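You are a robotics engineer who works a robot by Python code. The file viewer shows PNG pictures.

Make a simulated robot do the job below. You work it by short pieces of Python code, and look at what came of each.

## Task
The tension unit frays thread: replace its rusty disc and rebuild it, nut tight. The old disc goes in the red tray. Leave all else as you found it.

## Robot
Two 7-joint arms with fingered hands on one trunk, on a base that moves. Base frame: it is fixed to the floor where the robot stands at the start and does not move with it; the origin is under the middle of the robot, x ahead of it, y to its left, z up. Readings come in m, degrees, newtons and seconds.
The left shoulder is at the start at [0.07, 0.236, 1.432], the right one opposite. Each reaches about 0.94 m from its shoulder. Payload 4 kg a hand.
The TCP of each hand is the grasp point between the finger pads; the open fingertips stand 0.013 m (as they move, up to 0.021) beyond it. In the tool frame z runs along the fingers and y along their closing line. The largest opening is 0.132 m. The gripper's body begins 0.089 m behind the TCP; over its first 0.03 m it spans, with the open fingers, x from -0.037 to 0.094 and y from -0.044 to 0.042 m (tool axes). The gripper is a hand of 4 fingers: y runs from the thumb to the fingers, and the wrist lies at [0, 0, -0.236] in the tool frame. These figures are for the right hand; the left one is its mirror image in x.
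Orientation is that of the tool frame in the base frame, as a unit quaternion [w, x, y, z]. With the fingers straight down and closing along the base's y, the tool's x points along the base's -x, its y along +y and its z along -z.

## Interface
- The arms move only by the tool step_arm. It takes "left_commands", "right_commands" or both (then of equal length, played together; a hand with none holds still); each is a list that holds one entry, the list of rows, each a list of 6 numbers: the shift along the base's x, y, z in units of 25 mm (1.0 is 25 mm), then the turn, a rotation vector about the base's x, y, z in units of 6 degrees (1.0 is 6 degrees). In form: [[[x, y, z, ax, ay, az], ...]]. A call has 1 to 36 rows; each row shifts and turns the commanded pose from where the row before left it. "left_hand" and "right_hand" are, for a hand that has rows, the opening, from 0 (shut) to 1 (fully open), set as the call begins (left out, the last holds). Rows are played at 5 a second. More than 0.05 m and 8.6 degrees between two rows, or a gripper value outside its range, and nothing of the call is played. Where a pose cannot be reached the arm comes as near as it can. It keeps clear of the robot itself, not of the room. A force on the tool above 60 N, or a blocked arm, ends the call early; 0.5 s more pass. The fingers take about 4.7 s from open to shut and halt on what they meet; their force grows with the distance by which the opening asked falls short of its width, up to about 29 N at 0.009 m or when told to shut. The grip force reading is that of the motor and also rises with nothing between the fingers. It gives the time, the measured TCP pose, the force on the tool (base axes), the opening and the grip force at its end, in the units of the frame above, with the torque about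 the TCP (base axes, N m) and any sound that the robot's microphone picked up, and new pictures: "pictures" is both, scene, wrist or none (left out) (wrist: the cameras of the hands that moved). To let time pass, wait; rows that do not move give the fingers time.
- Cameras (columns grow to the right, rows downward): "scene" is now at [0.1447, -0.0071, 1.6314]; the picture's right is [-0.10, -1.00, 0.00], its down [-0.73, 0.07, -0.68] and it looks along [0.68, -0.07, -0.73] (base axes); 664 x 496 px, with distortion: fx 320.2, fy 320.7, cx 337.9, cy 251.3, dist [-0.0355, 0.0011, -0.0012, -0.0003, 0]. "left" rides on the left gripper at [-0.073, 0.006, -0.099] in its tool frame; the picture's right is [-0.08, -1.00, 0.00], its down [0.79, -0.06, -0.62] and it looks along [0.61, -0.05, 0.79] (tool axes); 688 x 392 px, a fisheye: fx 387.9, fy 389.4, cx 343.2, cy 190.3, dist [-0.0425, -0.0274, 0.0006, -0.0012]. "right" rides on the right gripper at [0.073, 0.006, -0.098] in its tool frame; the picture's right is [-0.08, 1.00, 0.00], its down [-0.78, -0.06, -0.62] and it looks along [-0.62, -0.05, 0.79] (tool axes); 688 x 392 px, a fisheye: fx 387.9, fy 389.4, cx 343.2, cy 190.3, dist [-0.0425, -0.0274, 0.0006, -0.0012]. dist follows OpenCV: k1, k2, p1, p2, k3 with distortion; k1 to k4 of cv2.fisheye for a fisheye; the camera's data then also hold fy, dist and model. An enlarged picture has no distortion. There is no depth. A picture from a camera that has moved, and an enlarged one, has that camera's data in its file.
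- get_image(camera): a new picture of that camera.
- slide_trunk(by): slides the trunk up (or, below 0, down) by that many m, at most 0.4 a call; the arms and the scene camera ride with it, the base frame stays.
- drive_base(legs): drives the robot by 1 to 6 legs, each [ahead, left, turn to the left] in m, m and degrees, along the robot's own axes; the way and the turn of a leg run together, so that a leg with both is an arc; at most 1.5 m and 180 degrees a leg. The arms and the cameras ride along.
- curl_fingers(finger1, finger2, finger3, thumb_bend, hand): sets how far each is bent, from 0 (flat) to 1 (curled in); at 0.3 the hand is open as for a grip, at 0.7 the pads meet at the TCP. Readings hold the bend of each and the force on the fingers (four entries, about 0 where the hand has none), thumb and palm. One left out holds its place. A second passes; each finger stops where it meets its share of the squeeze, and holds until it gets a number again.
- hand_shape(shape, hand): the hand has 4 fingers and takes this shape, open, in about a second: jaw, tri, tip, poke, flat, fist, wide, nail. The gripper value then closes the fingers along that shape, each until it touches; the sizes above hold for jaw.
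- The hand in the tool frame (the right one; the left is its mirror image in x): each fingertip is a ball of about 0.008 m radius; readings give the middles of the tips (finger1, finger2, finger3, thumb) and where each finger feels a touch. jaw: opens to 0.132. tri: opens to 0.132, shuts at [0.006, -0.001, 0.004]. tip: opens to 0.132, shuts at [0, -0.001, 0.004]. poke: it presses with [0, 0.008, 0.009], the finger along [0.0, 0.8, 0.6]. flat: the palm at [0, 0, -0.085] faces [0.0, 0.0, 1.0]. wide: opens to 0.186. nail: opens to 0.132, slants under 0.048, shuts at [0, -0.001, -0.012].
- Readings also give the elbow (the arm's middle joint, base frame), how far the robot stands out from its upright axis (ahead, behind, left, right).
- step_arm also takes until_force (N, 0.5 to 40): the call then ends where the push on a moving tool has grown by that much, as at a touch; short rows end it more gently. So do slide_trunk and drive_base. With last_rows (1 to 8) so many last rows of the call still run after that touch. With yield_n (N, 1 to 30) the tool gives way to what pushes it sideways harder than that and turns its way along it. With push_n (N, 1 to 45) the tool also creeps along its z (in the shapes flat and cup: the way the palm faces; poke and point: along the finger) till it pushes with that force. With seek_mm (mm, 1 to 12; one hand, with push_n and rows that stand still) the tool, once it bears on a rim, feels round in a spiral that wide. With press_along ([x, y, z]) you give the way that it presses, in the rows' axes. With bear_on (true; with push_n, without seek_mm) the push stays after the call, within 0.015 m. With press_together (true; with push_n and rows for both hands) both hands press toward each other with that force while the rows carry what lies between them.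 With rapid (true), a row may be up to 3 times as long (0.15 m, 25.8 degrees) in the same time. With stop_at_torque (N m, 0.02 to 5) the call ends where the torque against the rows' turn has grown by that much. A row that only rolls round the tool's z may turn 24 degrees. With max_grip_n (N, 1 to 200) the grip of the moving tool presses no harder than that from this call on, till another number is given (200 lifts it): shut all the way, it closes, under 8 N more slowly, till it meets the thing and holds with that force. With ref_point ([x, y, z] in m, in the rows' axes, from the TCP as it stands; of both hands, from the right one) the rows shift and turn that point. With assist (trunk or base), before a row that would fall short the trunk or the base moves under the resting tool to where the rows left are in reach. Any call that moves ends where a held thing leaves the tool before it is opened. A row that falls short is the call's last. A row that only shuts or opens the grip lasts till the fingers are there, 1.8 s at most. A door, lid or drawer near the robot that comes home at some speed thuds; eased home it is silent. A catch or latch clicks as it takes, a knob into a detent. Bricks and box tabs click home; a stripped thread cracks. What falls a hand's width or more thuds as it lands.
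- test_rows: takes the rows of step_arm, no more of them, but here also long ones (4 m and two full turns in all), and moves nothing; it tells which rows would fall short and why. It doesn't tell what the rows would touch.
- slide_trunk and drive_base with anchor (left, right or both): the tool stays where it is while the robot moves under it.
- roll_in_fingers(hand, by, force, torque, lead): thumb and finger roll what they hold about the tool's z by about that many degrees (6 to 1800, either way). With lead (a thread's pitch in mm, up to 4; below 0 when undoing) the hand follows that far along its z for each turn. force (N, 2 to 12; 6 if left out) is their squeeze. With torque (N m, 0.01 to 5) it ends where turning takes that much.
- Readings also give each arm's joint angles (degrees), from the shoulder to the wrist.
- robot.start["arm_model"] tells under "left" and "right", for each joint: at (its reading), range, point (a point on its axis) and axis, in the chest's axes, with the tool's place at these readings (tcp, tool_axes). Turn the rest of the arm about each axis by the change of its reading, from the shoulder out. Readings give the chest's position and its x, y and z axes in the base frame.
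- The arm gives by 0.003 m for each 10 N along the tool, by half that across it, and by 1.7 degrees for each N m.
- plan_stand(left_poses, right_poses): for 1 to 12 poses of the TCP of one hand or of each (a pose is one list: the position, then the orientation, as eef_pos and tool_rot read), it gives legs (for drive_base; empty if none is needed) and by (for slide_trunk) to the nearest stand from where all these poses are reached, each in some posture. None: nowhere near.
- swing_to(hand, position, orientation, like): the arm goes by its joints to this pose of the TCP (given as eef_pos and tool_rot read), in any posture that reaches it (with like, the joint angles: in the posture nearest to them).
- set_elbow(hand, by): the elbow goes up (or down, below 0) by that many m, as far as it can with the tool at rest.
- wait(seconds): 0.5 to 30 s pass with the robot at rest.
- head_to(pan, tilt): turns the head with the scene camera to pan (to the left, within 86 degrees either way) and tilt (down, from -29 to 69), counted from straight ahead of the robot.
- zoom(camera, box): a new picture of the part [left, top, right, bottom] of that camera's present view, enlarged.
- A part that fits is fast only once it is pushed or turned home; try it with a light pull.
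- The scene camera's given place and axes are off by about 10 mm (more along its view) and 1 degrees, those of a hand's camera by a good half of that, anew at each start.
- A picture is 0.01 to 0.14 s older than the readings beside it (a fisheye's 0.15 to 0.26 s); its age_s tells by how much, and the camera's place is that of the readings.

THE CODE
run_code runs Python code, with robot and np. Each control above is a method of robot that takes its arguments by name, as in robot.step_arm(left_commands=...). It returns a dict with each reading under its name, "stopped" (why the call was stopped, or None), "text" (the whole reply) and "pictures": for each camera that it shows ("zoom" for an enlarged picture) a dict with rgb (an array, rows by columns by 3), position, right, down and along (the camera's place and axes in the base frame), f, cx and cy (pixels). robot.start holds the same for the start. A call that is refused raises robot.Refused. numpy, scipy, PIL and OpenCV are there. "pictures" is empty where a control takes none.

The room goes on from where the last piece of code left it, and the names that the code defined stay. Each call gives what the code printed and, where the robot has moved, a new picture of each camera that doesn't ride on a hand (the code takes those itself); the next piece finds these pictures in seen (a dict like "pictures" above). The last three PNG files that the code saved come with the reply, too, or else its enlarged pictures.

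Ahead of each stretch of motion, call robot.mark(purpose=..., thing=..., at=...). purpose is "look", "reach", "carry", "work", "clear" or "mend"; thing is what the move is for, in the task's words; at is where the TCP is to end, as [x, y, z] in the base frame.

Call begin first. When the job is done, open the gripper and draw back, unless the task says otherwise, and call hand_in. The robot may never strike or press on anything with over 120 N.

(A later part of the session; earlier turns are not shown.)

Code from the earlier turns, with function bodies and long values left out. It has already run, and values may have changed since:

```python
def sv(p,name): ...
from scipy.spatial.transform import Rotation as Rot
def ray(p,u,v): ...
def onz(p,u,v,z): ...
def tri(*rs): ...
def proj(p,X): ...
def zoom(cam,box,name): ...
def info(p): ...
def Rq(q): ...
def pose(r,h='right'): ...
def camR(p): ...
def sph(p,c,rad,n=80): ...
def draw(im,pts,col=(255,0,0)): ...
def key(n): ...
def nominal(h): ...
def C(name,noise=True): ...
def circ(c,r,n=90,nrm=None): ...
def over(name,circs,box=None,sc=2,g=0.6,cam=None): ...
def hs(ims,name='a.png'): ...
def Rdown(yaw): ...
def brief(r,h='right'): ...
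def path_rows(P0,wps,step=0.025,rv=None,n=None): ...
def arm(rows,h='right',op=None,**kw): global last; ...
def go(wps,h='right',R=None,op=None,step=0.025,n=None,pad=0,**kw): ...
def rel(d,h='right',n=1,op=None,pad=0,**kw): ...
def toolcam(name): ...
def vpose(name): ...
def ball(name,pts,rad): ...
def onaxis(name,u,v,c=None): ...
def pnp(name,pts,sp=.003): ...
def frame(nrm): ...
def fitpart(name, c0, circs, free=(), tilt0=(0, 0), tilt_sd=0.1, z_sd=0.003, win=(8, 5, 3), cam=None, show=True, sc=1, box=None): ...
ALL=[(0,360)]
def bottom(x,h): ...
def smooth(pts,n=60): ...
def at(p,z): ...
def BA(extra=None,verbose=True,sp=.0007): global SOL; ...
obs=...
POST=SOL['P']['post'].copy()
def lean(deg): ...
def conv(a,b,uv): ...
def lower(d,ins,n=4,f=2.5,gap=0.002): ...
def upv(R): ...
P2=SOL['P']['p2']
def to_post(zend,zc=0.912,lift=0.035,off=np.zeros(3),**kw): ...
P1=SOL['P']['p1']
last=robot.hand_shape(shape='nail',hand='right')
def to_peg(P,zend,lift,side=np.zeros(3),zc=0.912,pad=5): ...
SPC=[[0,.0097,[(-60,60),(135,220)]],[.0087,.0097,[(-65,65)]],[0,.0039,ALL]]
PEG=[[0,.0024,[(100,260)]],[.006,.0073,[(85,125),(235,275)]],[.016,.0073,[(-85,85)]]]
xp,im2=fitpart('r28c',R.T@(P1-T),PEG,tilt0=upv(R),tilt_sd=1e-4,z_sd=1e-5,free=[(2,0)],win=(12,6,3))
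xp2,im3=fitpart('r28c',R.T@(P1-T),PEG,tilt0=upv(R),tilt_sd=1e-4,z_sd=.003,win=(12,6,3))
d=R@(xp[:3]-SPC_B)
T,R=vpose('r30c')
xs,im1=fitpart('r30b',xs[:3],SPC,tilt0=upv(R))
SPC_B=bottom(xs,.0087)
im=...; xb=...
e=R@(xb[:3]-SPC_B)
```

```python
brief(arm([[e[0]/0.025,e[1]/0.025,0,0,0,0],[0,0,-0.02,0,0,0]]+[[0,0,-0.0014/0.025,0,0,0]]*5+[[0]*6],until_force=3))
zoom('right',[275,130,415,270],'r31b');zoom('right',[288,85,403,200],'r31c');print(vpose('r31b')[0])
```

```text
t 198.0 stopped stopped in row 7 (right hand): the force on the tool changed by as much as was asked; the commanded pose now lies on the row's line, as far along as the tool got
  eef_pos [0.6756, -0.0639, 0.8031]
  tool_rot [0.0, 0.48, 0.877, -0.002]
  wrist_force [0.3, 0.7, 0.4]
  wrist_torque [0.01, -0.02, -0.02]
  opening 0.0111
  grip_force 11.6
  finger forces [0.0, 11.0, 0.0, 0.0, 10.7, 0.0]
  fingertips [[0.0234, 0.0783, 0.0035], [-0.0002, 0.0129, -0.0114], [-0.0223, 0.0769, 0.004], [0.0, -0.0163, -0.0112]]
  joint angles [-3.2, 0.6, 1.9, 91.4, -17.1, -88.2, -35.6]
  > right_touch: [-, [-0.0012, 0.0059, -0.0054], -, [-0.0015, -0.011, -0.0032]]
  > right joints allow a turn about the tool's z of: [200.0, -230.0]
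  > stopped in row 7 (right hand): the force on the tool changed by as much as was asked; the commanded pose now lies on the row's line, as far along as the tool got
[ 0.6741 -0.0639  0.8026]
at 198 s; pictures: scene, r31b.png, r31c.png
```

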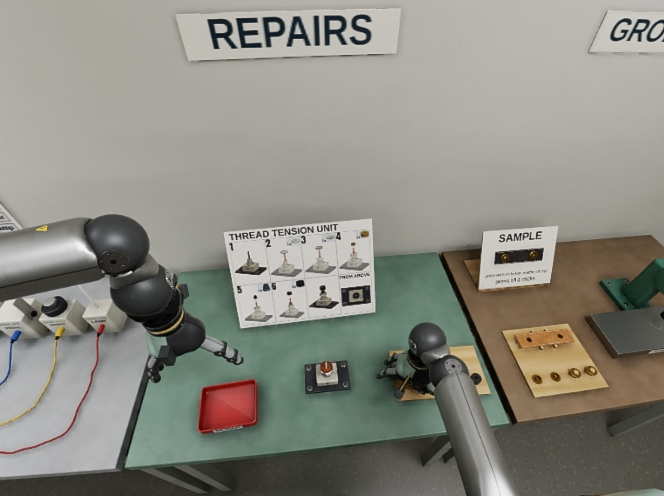

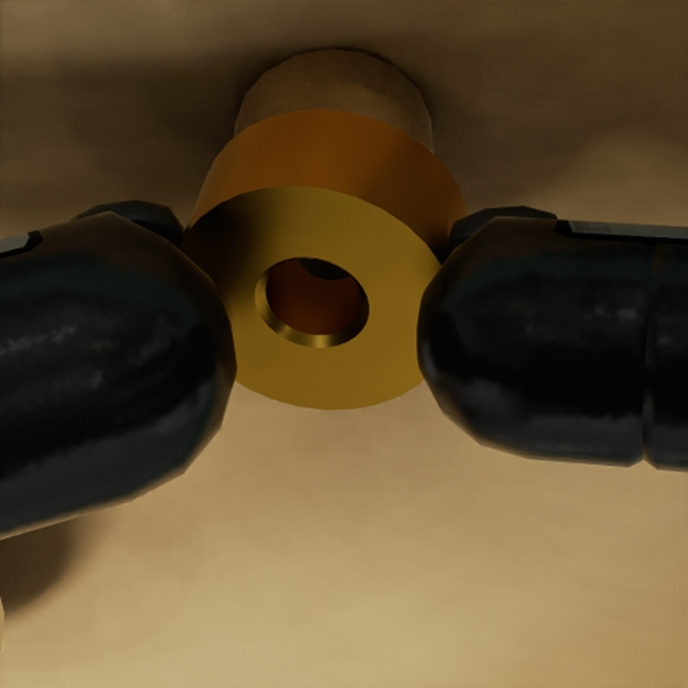

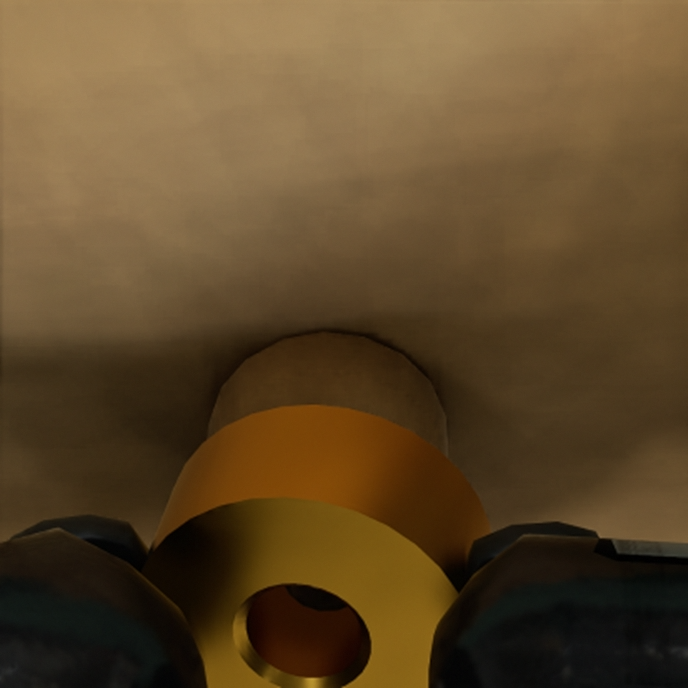

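```python
T,R=vpose('r31b')
xs,im1=fitpart('r31b',onz(toolcam('r31b'),312,302,-0.0085),SPC,tilt0=(0,0.22),win=(12,8,4));SPC_B=bottom(xs,.0087);print(SPC_B)
for h in [0.011,0.0125]:
    xb,im=fitpart('r31c',SPC_B+R.T@np.array([0,0,-h]),[[0,.0073,[(-80,80)]]],tilt0=upv(R),tilt_sd=1e-4,z_sd=1e-5,win=(20,8,3))
    print(xb[:3]-SPC_B)
hs([im1,im])
zoom('scene',[395,372,428,397],'s31')
```

```text
r31b c mm [ 0.43 -1.9  -7.89] tilt deg [ 0.5 10.1] free [] med px 0.25
[ 0.0005 -0.0004  0.0007]
r31c c mm [ 0.93 -0.46 11.67] tilt deg [-0.   0.3] free [] med px 0.49
[ 0.0004 -0.0001  0.011 ]
r31c c mm [ 0.06 -0.55 13.17] tilt deg [-0.   0.3] free [] med px 0.73
[-0.0004 -0.0002  0.0125]
at 198 s; pictures: a.png, s31.png
```

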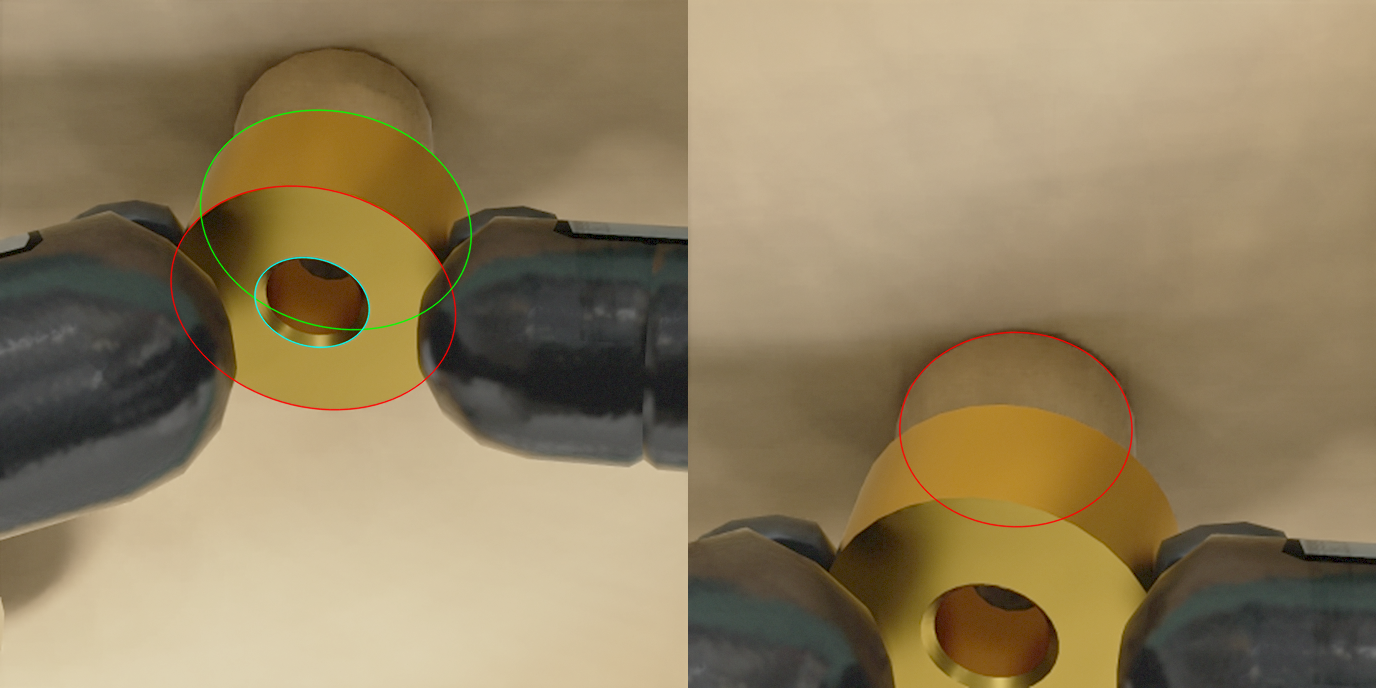

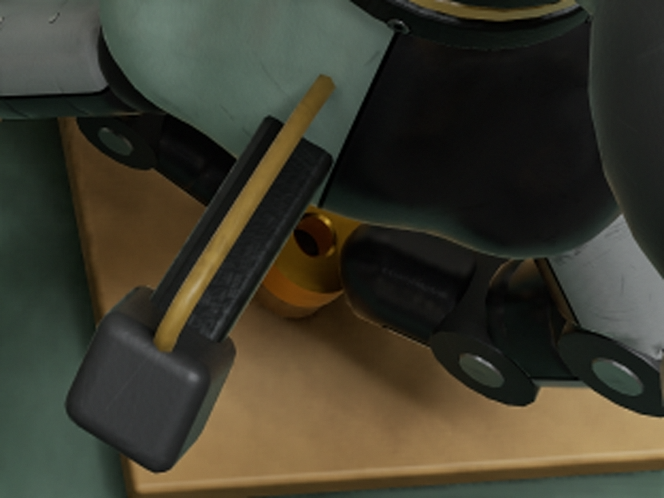

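```python
robot.mark(purpose='clear',thing='spacer',at=[P1[0],P1[1],0.83])
brief(arm([[0]*6]*2,op=0.029))
zoom('right',[200,30,490,320],'r32a')
zoom('scene',[185,365,275,445],'s32tray');zoom('left',[540,0,655,50],'l32')
TL,RL=pose(last,'left')
for yaw in [-18.4,20,-50]:
    rows=path_rows(TL,[at(POST,0.92),at(POST,0.845)],rv=Rot.from_matrix(Rdown(np.radians(yaw))@RL.T).as_rotvec(),step=0.04)
    print(yaw,robot.test_rows(left_commands=[rows+[[0,0,1.2,0,0,0]]*2+path_rows(at(POST,.905),[[0.82,0.37,0.85],[0.82,0.37,0.80]],step=0.04)])['text'])
```

```text
t 199.7 stopped None
  eef_pos [0.6755, -0.064, 0.8031]
  tool_rot [0.0, 0.48, 0.877, -0.002]
  wrist_force [0.7, -0.4, -1.2]
  wrist_torque [-0.04, -0.01, 0.01]
  opening 0.0287
  grip_force 0.0
  finger forces [0.0, 0.0, 0.0, 0.0, 0.0, 0.0]
  fingertips [[0.024, 0.102, -0.0118], [-0.0003, 0.0216, -0.0108], [-0.023, 0.1032, -0.013], [0.0002, -0.0253, -0.013]]
  joint angles [-3.2, 0.6, 1.9, 91.4, -17.1, -88.2, -35.6]
  > right joints allow a turn about the tool's z of: [200.0, -230.0]
-18.4 every row is in reach
left fingertips at the last pose, as now bent (base frame): [[0.863, 0.432, 0.796], [0.842, 0.44, 0.796], [0.82, 0.447, 0.796], [0.794, 0.297, 0.797]]
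20 every row is in reach
left fingertips at the last pose, as now bent (base frame): [[0.815, 0.447, 0.796], [0.793, 0.439, 0.796], [0.771, 0.431, 0.796], [0.844, 0.298, 0.797]]
-50 every row is in reach
left fingertips at the last pose, as now bent (base frame): [[0.89, 0.4, 0.796], [0.875, 0.417, 0.796], [0.86, 0.435, 0.796], [0.76, 0.321, 0.797]]
at 200 s; pictures: scene, r32a.png, s32tray.png, l32.png
```

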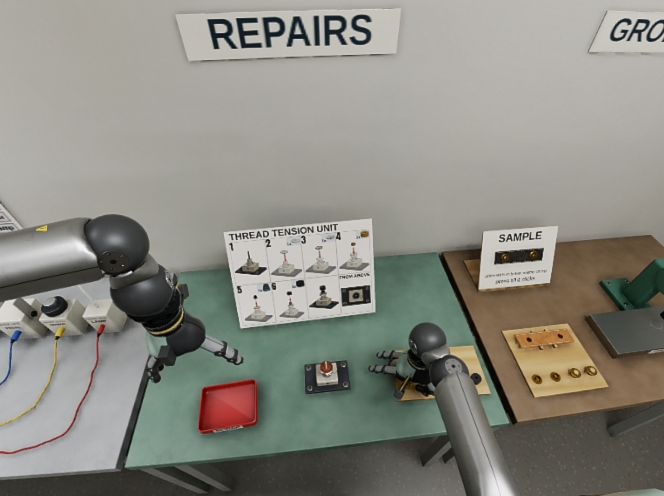

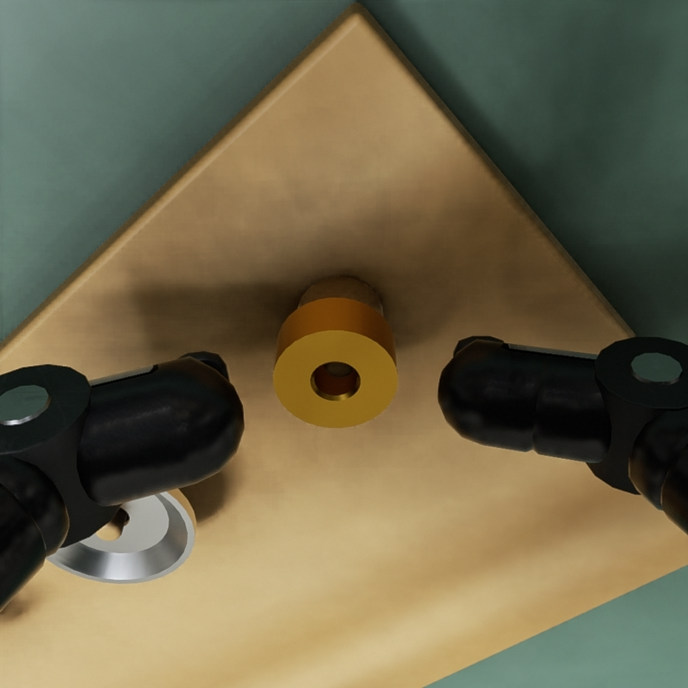

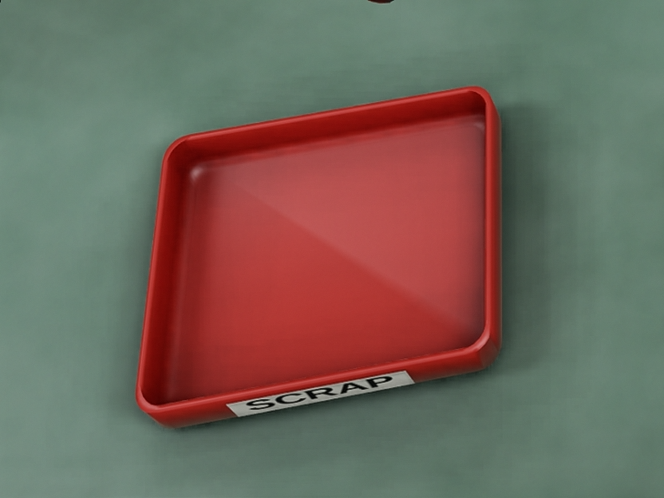

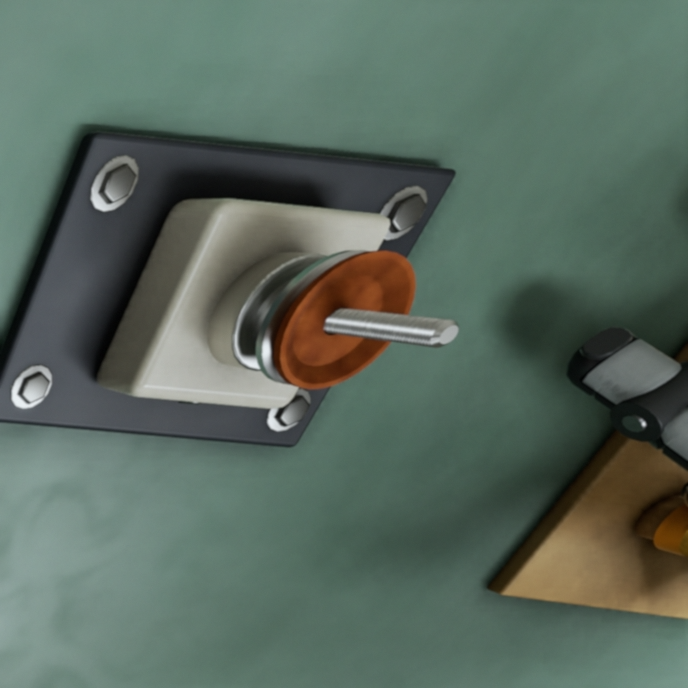

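```python
zoom('left',[245,0,425,80],'l32tray')
robot.mark(purpose='reach',thing='rusty disc (left hand) and new disc (right hand)',at=[POST[0],POST[1],0.845])
last=robot.hand_shape(shape='nail',hand='left')
TL,RL=pose(last,'left');T,R=pose(last)
RL0=Rdown(np.radians(-18.4))
N=18
EL=at(POST,0.868);ER=at(P2,0.825)
lrows=path_rows(TL,smooth([TL,at(TL+(EL-TL)*0.7,0.96),at(EL,0.925),EL]),n=N,rv=Rot.from_matrix(RL0@RL.T).as_rotvec())+[[0]*6]*5
rrows=path_rows(T,smooth([T,at(T,0.835),at(ER,0.835),ER]),n=10)+[[0]*6]*(N-10+5)
last=robot.step_arm(left_commands=[lrows],right_commands=[rrows],left_hand=0.040/0.132,right_hand=0.040/0.132)
brief(last,'left');brief(last)
zoom('left',[200,10,490,300],'l33a');zoom('right',[200,30,490,320],'r33a')
```

```text
t 206.0 stopped None
  eef_pos [0.7863, 0.1226, 0.8683]
  tool_rot [0.0, 0.159, 0.987, 0.0]
  wrist_force [-0.2, -0.3, 0.2]
  wrist_torque [-0.01, 0.04, 0.02]
  opening 0.0385
  grip_force 0.0
  finger forces [0.0, 0.0, 0.0, 0.0, 0.0, 0.0]
  fingertips [[-0.022, 0.1032, -0.013], [0.0001, 0.0279, -0.0102], [0.023, 0.103, -0.013], [0.0002, -0.0298, -0.0121]]
  joint angles [74.8, 1.1, -116.2, 71.3, -60.3, -6.4, -107.9]
  > left joints allow a turn about the tool's z of: [80.0, -300.0]
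  > right joints allow a turn about the tool's z of: [300.0, -180.0]
t 206.0 stopped None
  eef_pos [0.6501, -0.1193, 0.8231]
  tool_rot [-0.001, 0.48, 0.877, -0.001]
  wrist_force [0.0, 0.1, 0.2]
  wrist_torque [0.01, 0.0, -0.01]
  opening 0.0378
  grip_force 0.0
  finger forces [0.0, 0.0, 0.0, 0.1, 0.1, 0.1]
  fingertips [[0.024, 0.102, -0.0118], [-0.0002, 0.0274, -0.0104], [-0.0223, 0.103, -0.0119], [-0.0003, -0.0288, -0.0124]]
  joint angles [-3.5, -1.3, 13.0, 95.6, -20.5, -91.9, -43.3]
  > left joints allow a turn about the tool's z of: [80.0, -300.0]
  > right joints allow a turn about the tool's z of: [300.0, -180.0]
at 206 s; pictures: scene, l32tray.png, l33a.png, r33a.png
```

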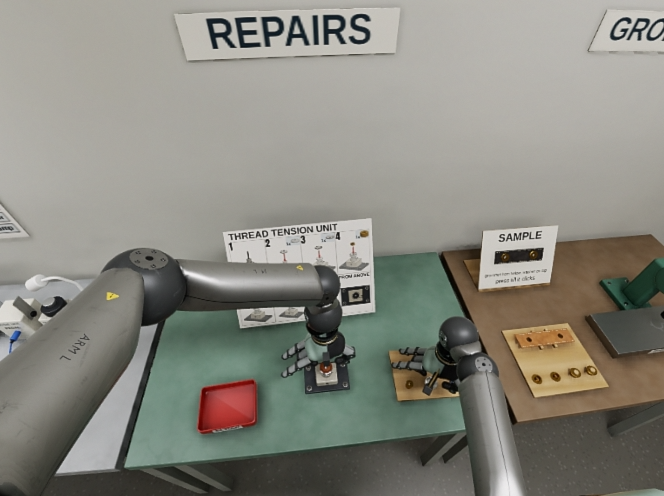

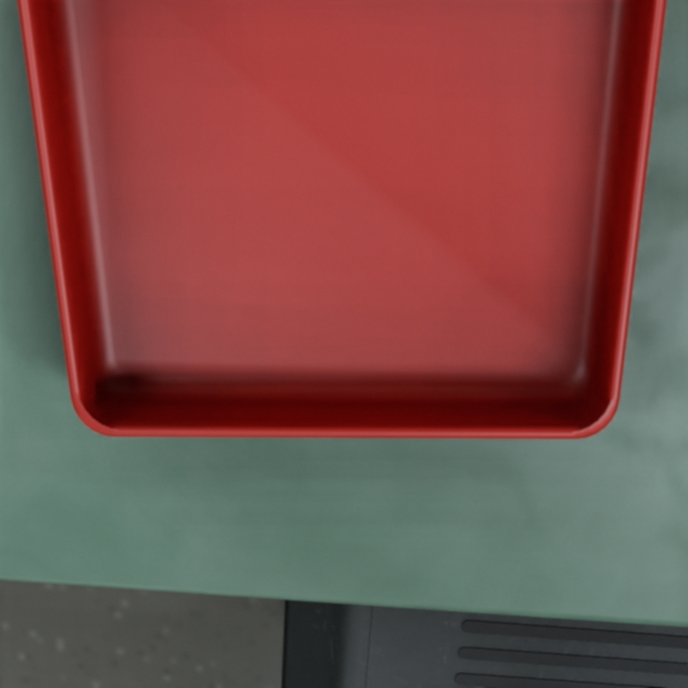

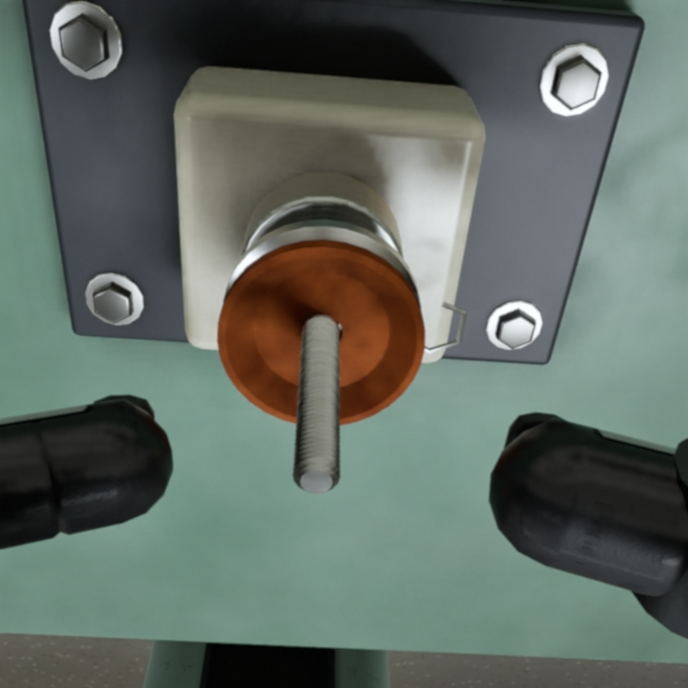

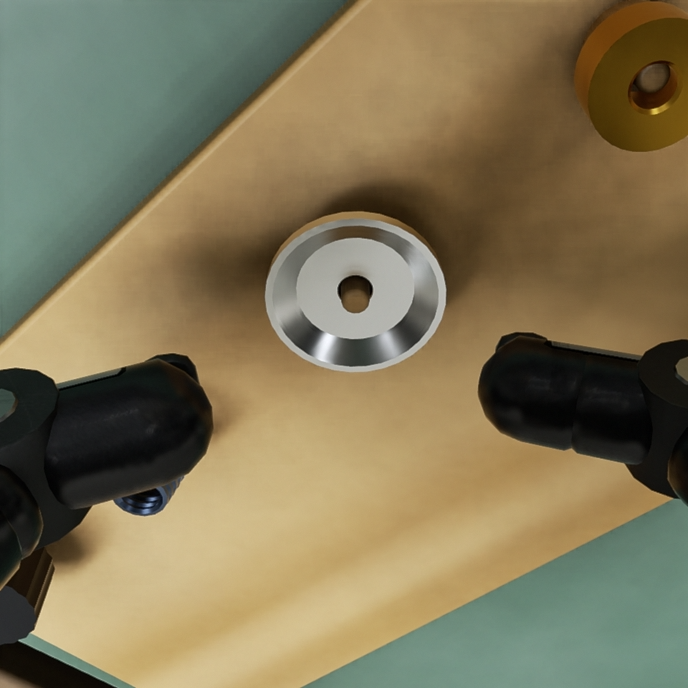

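```python
obs+=[('bFL','l33a',81,45),('bFR','l33a',579.5,86),('bNL','l33a',110.5,305),('bNR','l33a',517.5,332),('post','l33a',315.5,482),
('bNR','r25a',102,267),('bFL','r25a',607,150.5),('post','r25a',338.5,535.5),
('p1','r28c',340.5,548),('p1','r33a',652,75.5),('p2','r33a',355.5,301.5)]
BA();POST=SOL['P']['post'].copy();zt=POST[2];P1,P2,P3,P4=[SOL['P'][k] for k in ['p1','p2','p3','p4']]
TL,RL=vpose('l33a');print(TL,RL.T@(POST-TL))
zoom('left',[275,75,395,195],'l33b');zoom('right',[290,70,410,190],'r33b')
xl,im1=fitpart('l33b',RL.T@(at(POST,zt-.033)-TL),[[0,.0163,[(-90,-15),(15,90)]],[0.0021,.0163,[(110,250)]]],tilt0=upv(RL),tilt_sd=1e-4);print(TL+RL@xl[:3]-POST)
T,R=vpose('r33a');print(T)
ND=[[0,.0163,ALL],[0.0021,.0163,[(-70,70)]],[0,.0149,ALL],[0.003,.0107,ALL],[0.003,.0033,[(-120,120)]]]
xr,im2=fitpart('r33b',R.T@(P2-[0,0,0.001]-T),ND,tilt0=upv(R),tilt_sd=1e-4,free=[(1,0),(2,1),(3,0),(3,1),(4,0),(4,1)]);print(T+R@xr[:3]-P2)
hs([im1,im2])
for a,b in [((143,408),(80,424)),((493,345),(612,427))]: print(tri(ray(C('s32tray'),*a),ray(C('l32tray'),*b)))
print([onz(C('s32tray'),*q,0.803) for q in [(172,138),(490,87),(493,345),(143,408)]])
```

```text
bNR l1unit [1.7834 0.2774]
p1 r1board [-0.2395  1.5145]
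bNR l8unit [2.4119 0.6314]
cost 80.77006492936549 204
[[ 0.0008  0.001  -0.0082 -0.01   -0.0092  0.008 ]
 [-0.0002 -0.0009  0.013   0.0012  0.0079 -0.0021]
 [ 0.0008 -0.0096 -0.0178  0.0046  0.0013  0.    ]]
bFL [0.8305 0.1602 0.7931] [0.0004 0.0003 0.0006]
bFR [0.8011 0.0691 0.793 ] [0.0003 0.0003 0.0006]
bNL [0.7775 0.1775 0.793 ] [0.0003 0.0003 0.0006]
bNR [0.7481 0.0864 0.7929] [0.0003 0.0003 0.0006]
c1 [ 0.654  -0.0196  0.787 ] [0.0005 0.0005 0.0008]
c3 [ 0.5671 -0.2524  0.7882] [0.0005 0.0008 0.0009]
nut [0.7893 0.1234 0.886 ] [0.0003 0.0003 0.0005]
p1 [ 0.6739 -0.0638  0.8045] [0.0004 0.0004 0.0007]
p2 [ 0.6532 -0.1199  0.8044] [0.0004 0.0005 0.0007]
p3 [ 0.632  -0.1759  0.8044] [0.0005 0.0006 0.0007]
p4 [ 0.6114 -0.2322  0.8043] [0.0005 0.0007 0.0007]
post [0.7895 0.1233 0.8825] [0.0003 0.0003 0.0005]
[0.7877 0.1216 0.8687] [-0.0011  0.0022 -0.0138]
l33b c mm [-1.45  2.05 18.76] tilt deg [-0.1 -0. ] free [] med px 0.5
[ 0.0002 -0.0002 -0.0325]
[ 0.6502 -0.1196  0.8239]
r33b c mm [-1.19  2.52 18.84] tilt deg [-0.   0.2] free [ 2.6  14.95  3.35 10.84  3.37  3.26] med px 0.25
[-0.0003  0.0006  0.0007]
(array([0.7821, 0.4599, 0.8075]), [0.0010916773686145873, 0.001091677368614815])
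(array([0.7485, 0.3274, 0.8055]), [0.00040963154652686595, 0.000409631546526855])
[array([0.8875, 0.4347, 0.803 ]), array([0.8529, 0.3028, 0.803 ]), array([0.7494, 0.3272, 0.803 ]), array([0.7836, 0.46  , 0.803 ])]
at 206 s; pictures: l33b.png, r33b.png, a.png
```

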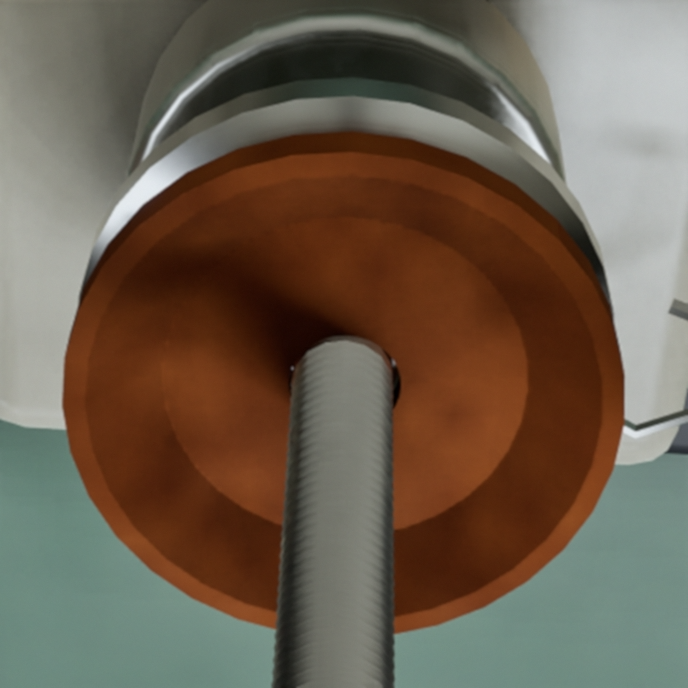

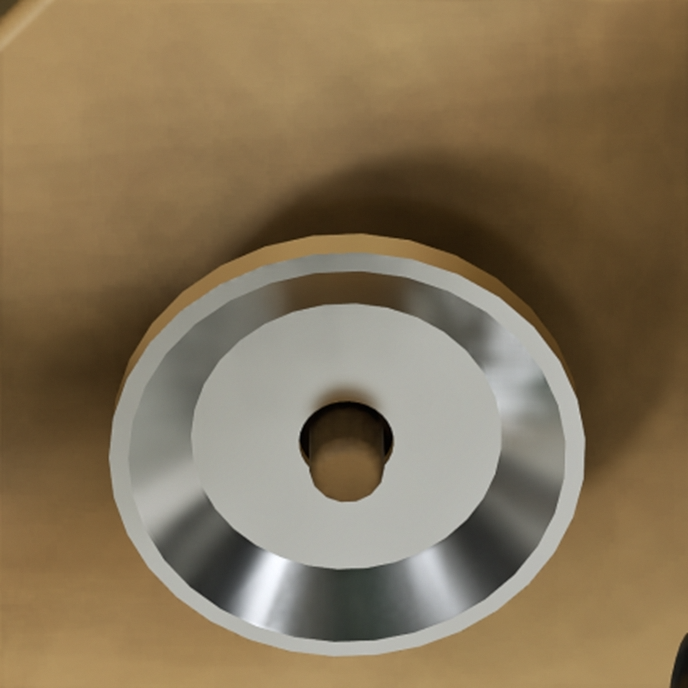

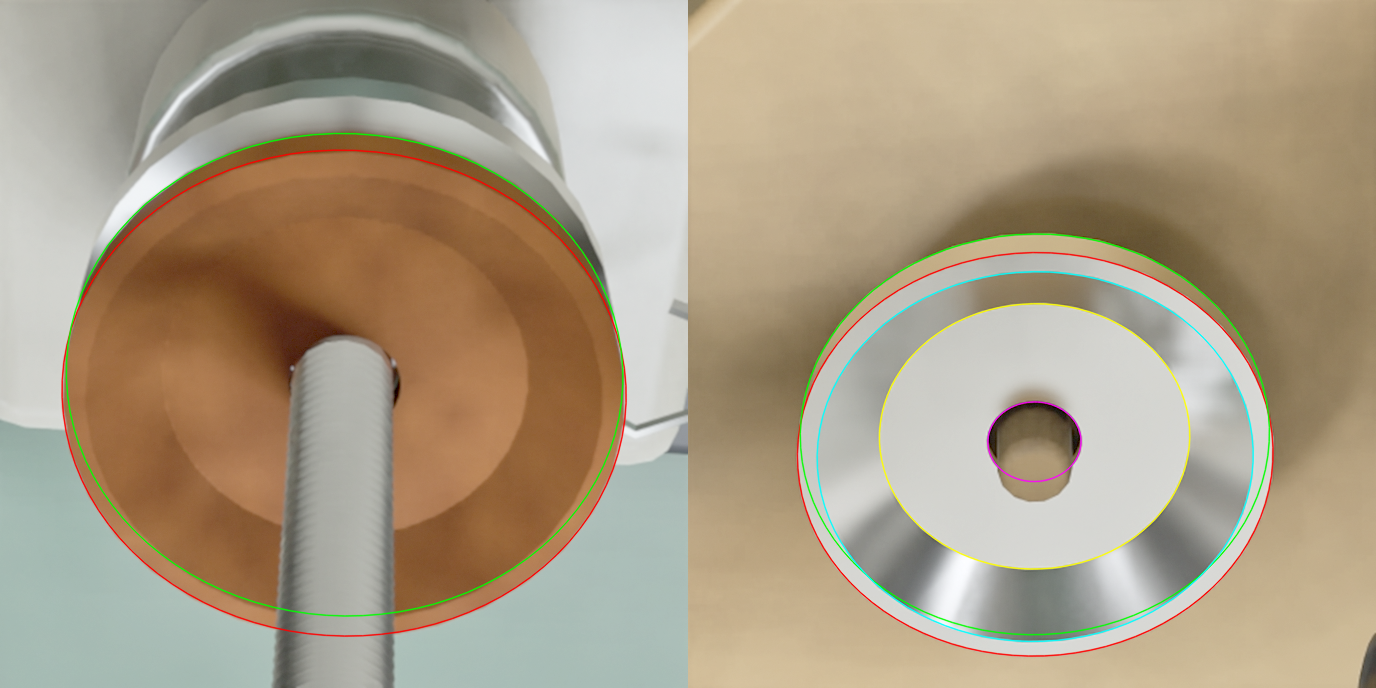

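```python
robot.mark(purpose='reach',thing='rusty disc',at=[POST[0],POST[1],0.8445])
d=RL@(np.array([-0.0013,0.0021,0.0189])-[0,-0.0004,-0.0053]);print(d)
arm(path_rows(np.zeros(3),[[d[0],d[1],d[2]*0.55],d],n=5)+[[0]*6]*2,h='left',op=0.035)
brief(last,'left')
zoom('left',[200,10,490,300],'l34a');zoom('scene',[300,345,360,396],'s34');zoom('left',[245,120,435,310],'l34b')
```

```text
[ 0.002   0.002  -0.0242]
t 207.5 stopped None
  eef_pos [0.789, 0.1252, 0.8445]
  tool_rot [0.0, 0.159, 0.987, 0.0]
  wrist_force [0.1, -0.1, -0.7]
  wrist_torque [0.0, -0.01, 0.02]
  opening 0.0349
  grip_force 0.0
  finger forces [0.0, 0.0, 0.0, 0.0, 0.1, 0.1]
  fingertips [[-0.0232, 0.0975, -0.0068], [0.0, 0.0256, -0.0108], [0.0221, 0.0972, -0.0068], [0.0, -0.0267, -0.012]]
  joint angles [72.4, 0.0, -117.7, 67.3, -58.0, -6.2, -110.1]
  > left joints allow a turn about the tool's z of: [80.0, -360.0]
at 208 s; pictures: scene, l34a.png, s34.png, l34b.png
```

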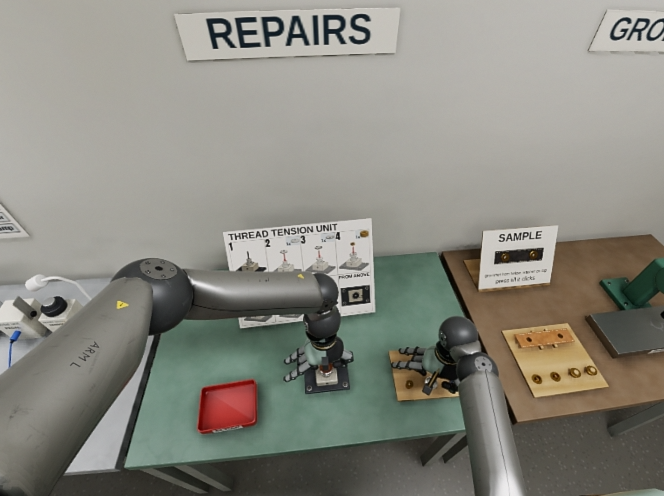

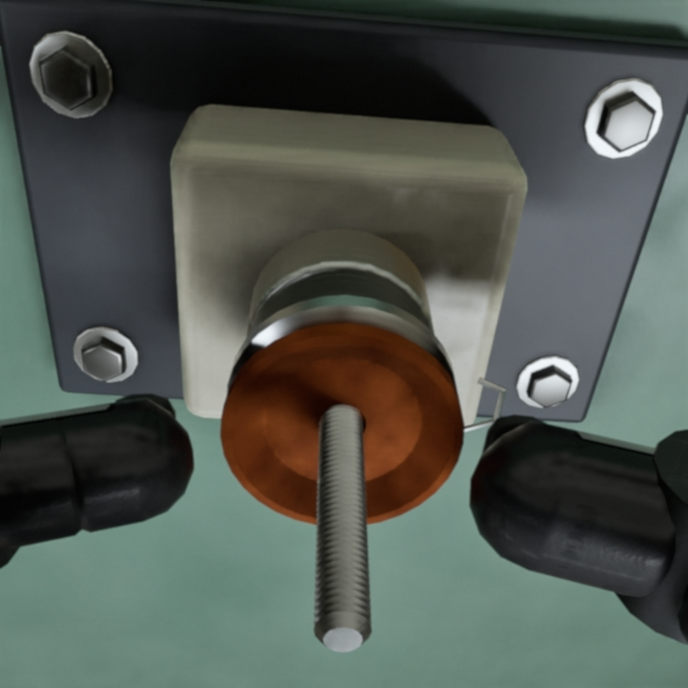

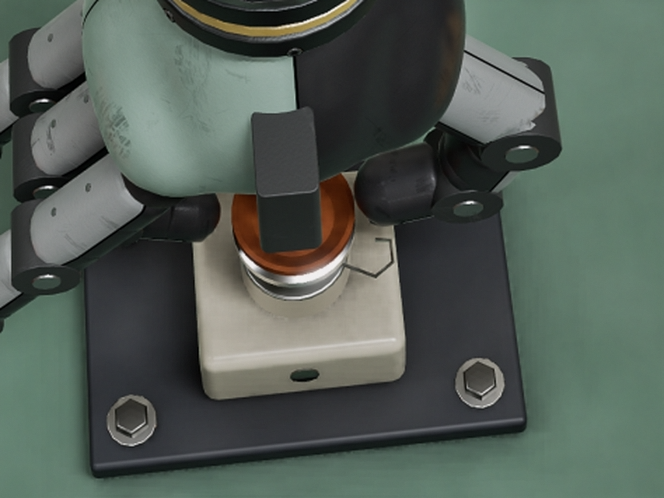

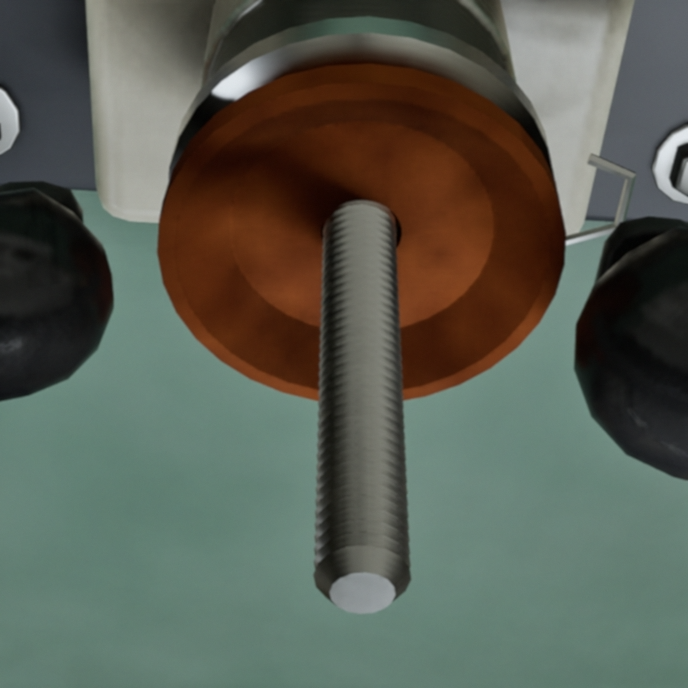

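```python
TL,RL=pnp('l34a',dict(bFL=(65,80),bFR=(630.5,125),bNL=(102.5,361),bNR=(550.5,389),post=(342.5,640)));print(RL.T@(at(POST,zt-.0328)-TL))
LD=[[0,.0163,[(-90,-15),(15,90)]],[0.0025,.0163,[(110,250)]]]
xl,im1=fitpart('l34b',RL.T@(at(POST,zt-.033)-TL),LD,tilt0=upv(RL),tilt_sd=1e-4);print(TL+RL@xl[:3]-POST)
print(ball('l34a',[(160,407),(185,430),(193,460),(184,492),(160,514)],.008),ball('l34a',[(500,441),(478,468),(470,500),(479,530),(505,557)],.0095))
```

```text
pnp [-0.0006  0.0009  0.0003  0.0028  0.0006 -0.    ] res [ 0.6 -0.3 -0.6 -0.5 -1.   1.  -0.1  0.3  0.5 -0.1]
TCP [0.789  0.1245 0.8454] tilt [ 0.1786  0.1794 39.0409]
[-0.0008 -0.001  -0.0043]
l34b c mm [-0.94 -1.1  -4.44] tilt deg [-0.2 -0. ] free [] med px 0.54
[ 0.0001 -0.0001 -0.0327]
[ 0.      0.0261 -0.0105] [ 0.     -0.0275 -0.0127]
at 208 s; pictures: none, as the robot has not moved
```

```python
rel(RL@np.array([-0.0008,-0.0008,0.0008]),h='left')
brief(arm([[0]*6]*5,h='left',op=0.021,max_grip_n=7),'left')
zoom('left',[200,10,490,300],'l35a');zoom('scene',[300,345,360,396],'s35');zoom('left',[245,120,435,310],'l35b')
```

```text
t 209.8 stopped None
  eef_pos [0.7905, 0.1236, 0.8437]
  tool_rot [0.0, 0.159, 0.987, 0.0]
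  wrist_force [-0.7, 0.2, 0.7]
  wrist_torque [0.01, -0.02, -0.02]
  opening 0.0255
  grip_force 7.1
  finger forces [0.1, 6.0, 0.0, 0.1, 5.4, 0.0]
  fingertips [[-0.0228, 0.0814, 0.002], [0.0006, 0.0204, -0.0113], [0.0221, 0.0822, 0.002], [0.0003, -0.0242, -0.013]]
  joint angles [72.3, -0.2, -117.8, 66.8, -57.9, -6.0, -110.3]
  > left_touch: [-, [0.0007, 0.0148, -0.004], -, [-0.0002, -0.0184, -0.0037]]
  > left joints allow a turn about the tool's z of: [80.0, -360.0]
at 210 s; pictures: scene, l35a.png, s35.png, l35b.png
```

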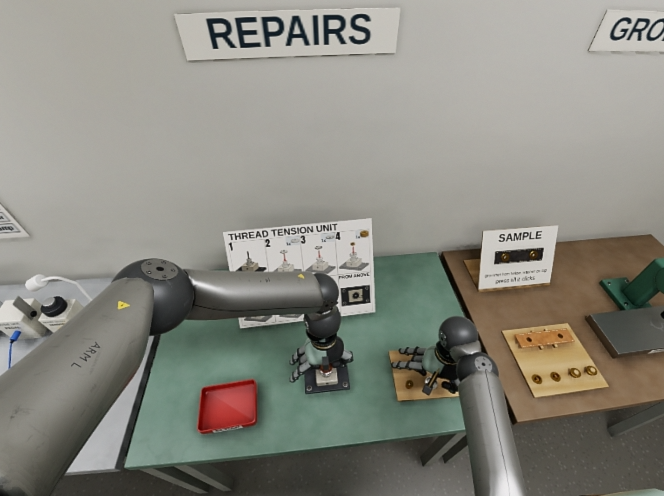

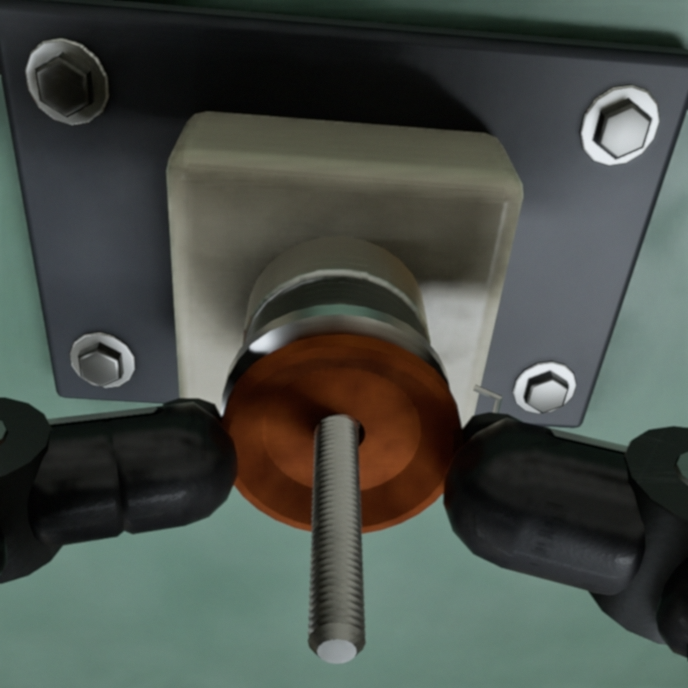

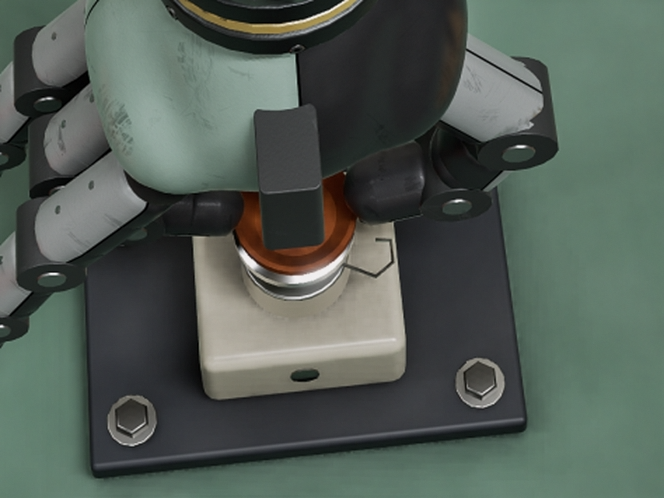

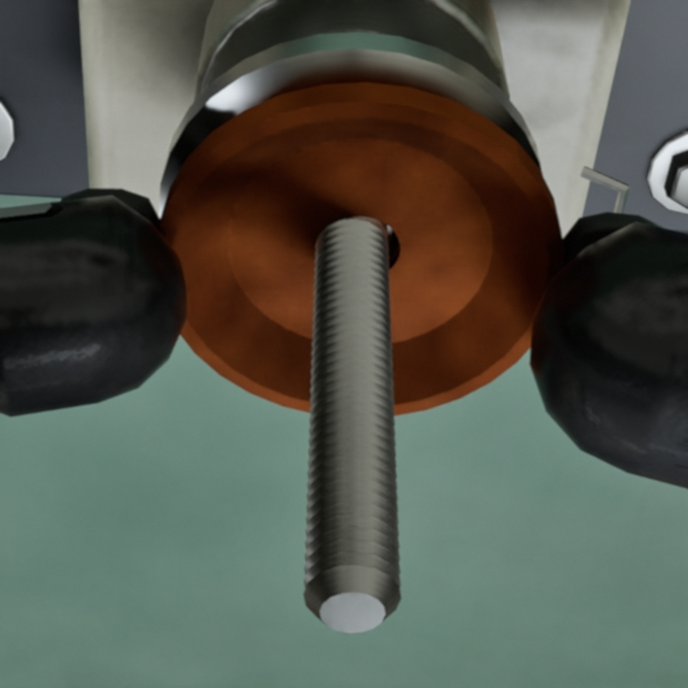

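```python
TRAY=np.mean([onz(C('s32tray'),*q,0.8065) for q in [(172,138),(490,87),(493,345),(143,408)]],0);print(TRAY)
robot.mark(purpose='carry',thing='rusty disc',at=[TRAY[0],TRAY[1],0.79])
s=RL0[:,1]*0.0008/0.025
rows=[[s[0],s[1],0.03,0,0,0]]+[[0,0,z/25,0,0,0] for z in [1.5,2.5,3,3.5,4,4,4,4,4,4,4,4]]
brief(arm(rows,h='left'),'left')
zoom('left',[200,10,490,300],'l36a');zoom('scene',[300,345,360,396],'s36')
```

```text
[0.8169 0.3806 0.8065]
t 212.9 stopped None
  eef_pos [0.7897, 0.1235, 0.8881]
  tool_rot [0.0, 0.159, 0.987, 0.0]
  wrist_force [0.7, -0.5, -0.1]
  wrist_torque [0.0, 0.01, 0.03]
  opening 0.0251
  grip_force 7.3
  finger forces [0.0, 5.8, 0.1, 0.0, 5.9, 0.0]
  fingertips [[-0.023, 0.0803, 0.0029], [0.0006, 0.0204, -0.0113], [0.0238, 0.0806, 0.0032], [0.0003, -0.0242, -0.013]]
  joint angles [76.8, 2.3, -115.0, 74.3, -62.0, -6.2, -106.6]
  > left_touch: [-, [0.0012, 0.016, -0.0031], -, [0.0003, -0.0178, -0.0043]]
  > left joints allow a turn about the tool's z of: [80.0, -290.0]
at 213 s; pictures: scene, l36a.png, s36.png
```

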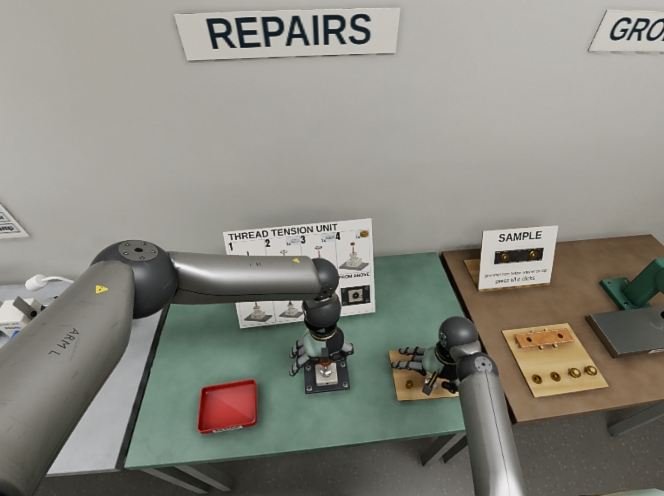

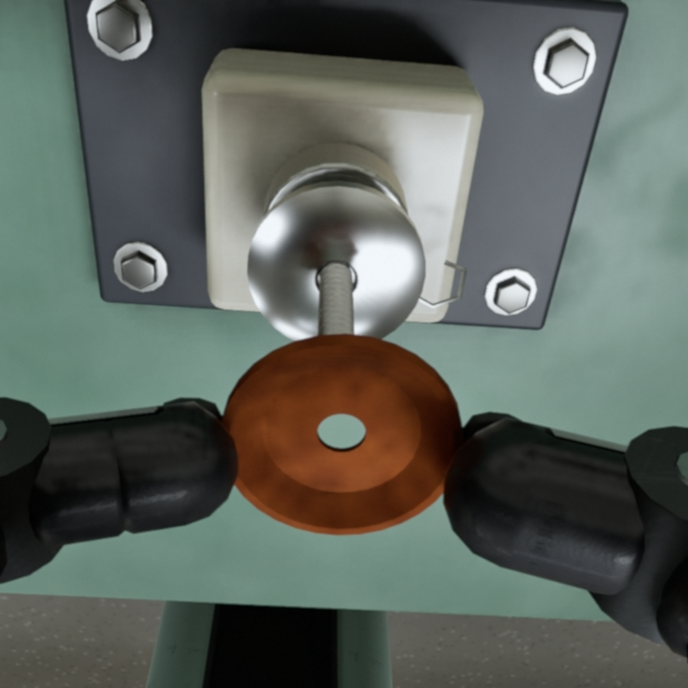

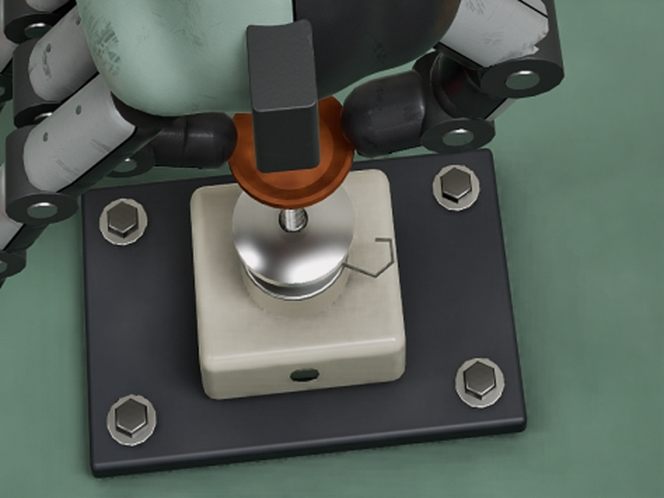

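```python
zoom('right',[290,70,410,190],'r36b')
ND=[[0,.0163,ALL],[0.0026,.0163,[(-70,70)]],[0,.01495,ALL],[0.00335,.01084,ALL],[0.00335,.00326,[(-120,120)]]]
T,R=vpose('r36b')
xr,im2=fitpart('r36b',xr[:3],ND,tilt0=upv(R),tilt_sd=1e-4,win=(10,6,3));print(T+R@xr[:3]-P2)
R0=lean(2)
d=R@xr[:3]-R0@np.array([0,-0.001,-0.0053]);print(d)
TL,RL=pose(last,'left')
RL1=Rdown(np.radians(-14.5))@Rot.from_euler('x',-7,degrees=True).as_matrix()
EL=at(TRAY+0.008*np.array([0.25,0.968,0]),0.822)
N=14
lrows=path_rows(TL,smooth([TL,at(TL,0.90),at(TL+(EL-TL)*0.5,0.895),at(EL,0.85),EL]),n=N,rv=Rot.from_matrix(RL1@RL.T).as_rotvec())+[[0]*6]*2
rrows=[[0]*6]*7+path_rows(np.zeros(3),[[d[0],d[1],d[2]*0.5],d],n=7,rv=Rot.from_matrix(R0@R.T).as_rotvec())+[[0]*6]*2
last=robot.step_arm(left_commands=[lrows],right_commands=[rrows])
brief(last,'left');brief(last)
sv(robot.get_image(camera='left')['pictures']['left'],'a.png');zoom('scene',[175,350,285,445],'s37');zoom('right',[265,120,425,280],'r37b')
```

```text
r36b c mm [-1.04  1.74 17.81] tilt deg [-0.   0.2] free [] med px 0.96
[ 0.0004 -0.0001  0.0013]
[ 0.003   0.0007 -0.0231]
t 216.7 stopped None
  eef_pos [0.82, 0.3896, 0.8214]
  tool_rot [0.008, 0.129, 0.99, 0.062]
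  wrist_force [-0.2, 0.1, -0.3]
  wrist_torque [0.0, 0.01, 0.01]
  opening 0.0251
  grip_force 7.0
  finger forces [0.1, 5.8, 0.1, 0.0, 5.9, 0.0]
  fingertips [[-0.023, 0.0803, 0.0029], [0.0006, 0.0204, -0.0113], [0.0238, 0.0806, 0.0032], [0.0003, -0.0242, -0.013]]
  joint angles [73.9, 32.6, -125.2, 91.4, -52.7, -18.0, -117.4]
  > left_touch: [-, [0.0008, 0.0157, -0.0035], -, [-0.0003, -0.0171, -0.0043]]
  > left joints allow a turn about the tool's z of: [60.0, -310.0]
  > right joints allow a turn about the tool's z of: [190.0, -220.0]
t 216.7 stopped None
  eef_pos [0.6543, -0.1195, 0.8017]
  tool_rot [0.009, 0.478, 0.878, 0.013]
  wrist_force [-0.4, 0.4, 0.4]
  wrist_torque [0.04, -0.02, 0.02]
  opening 0.0378
  grip_force 0.1
  finger forces [0.0, 0.0, 0.0, 0.0, 0.0, 0.0]
  fingertips [[0.024, 0.102, -0.0118], [-0.0002, 0.0274, -0.0104], [-0.0223, 0.103, -0.0119], [-0.0003, -0.0288, -0.0124]]
  joint angles [-3.4, -1.3, 13.8, 91.7, -20.9, -86.9, -44.2]
  > left_touch: [-, [0.0008, 0.0157, -0.0035], -, [-0.0003, -0.0171, -0.0043]]
  > left joints allow a turn about the tool's z of: [60.0, -310.0]
  > right joints allow a turn about the tool's z of: [190.0, -220.0]
at 217 s; pictures: scene, a.png, s37.png, r37b.png
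```

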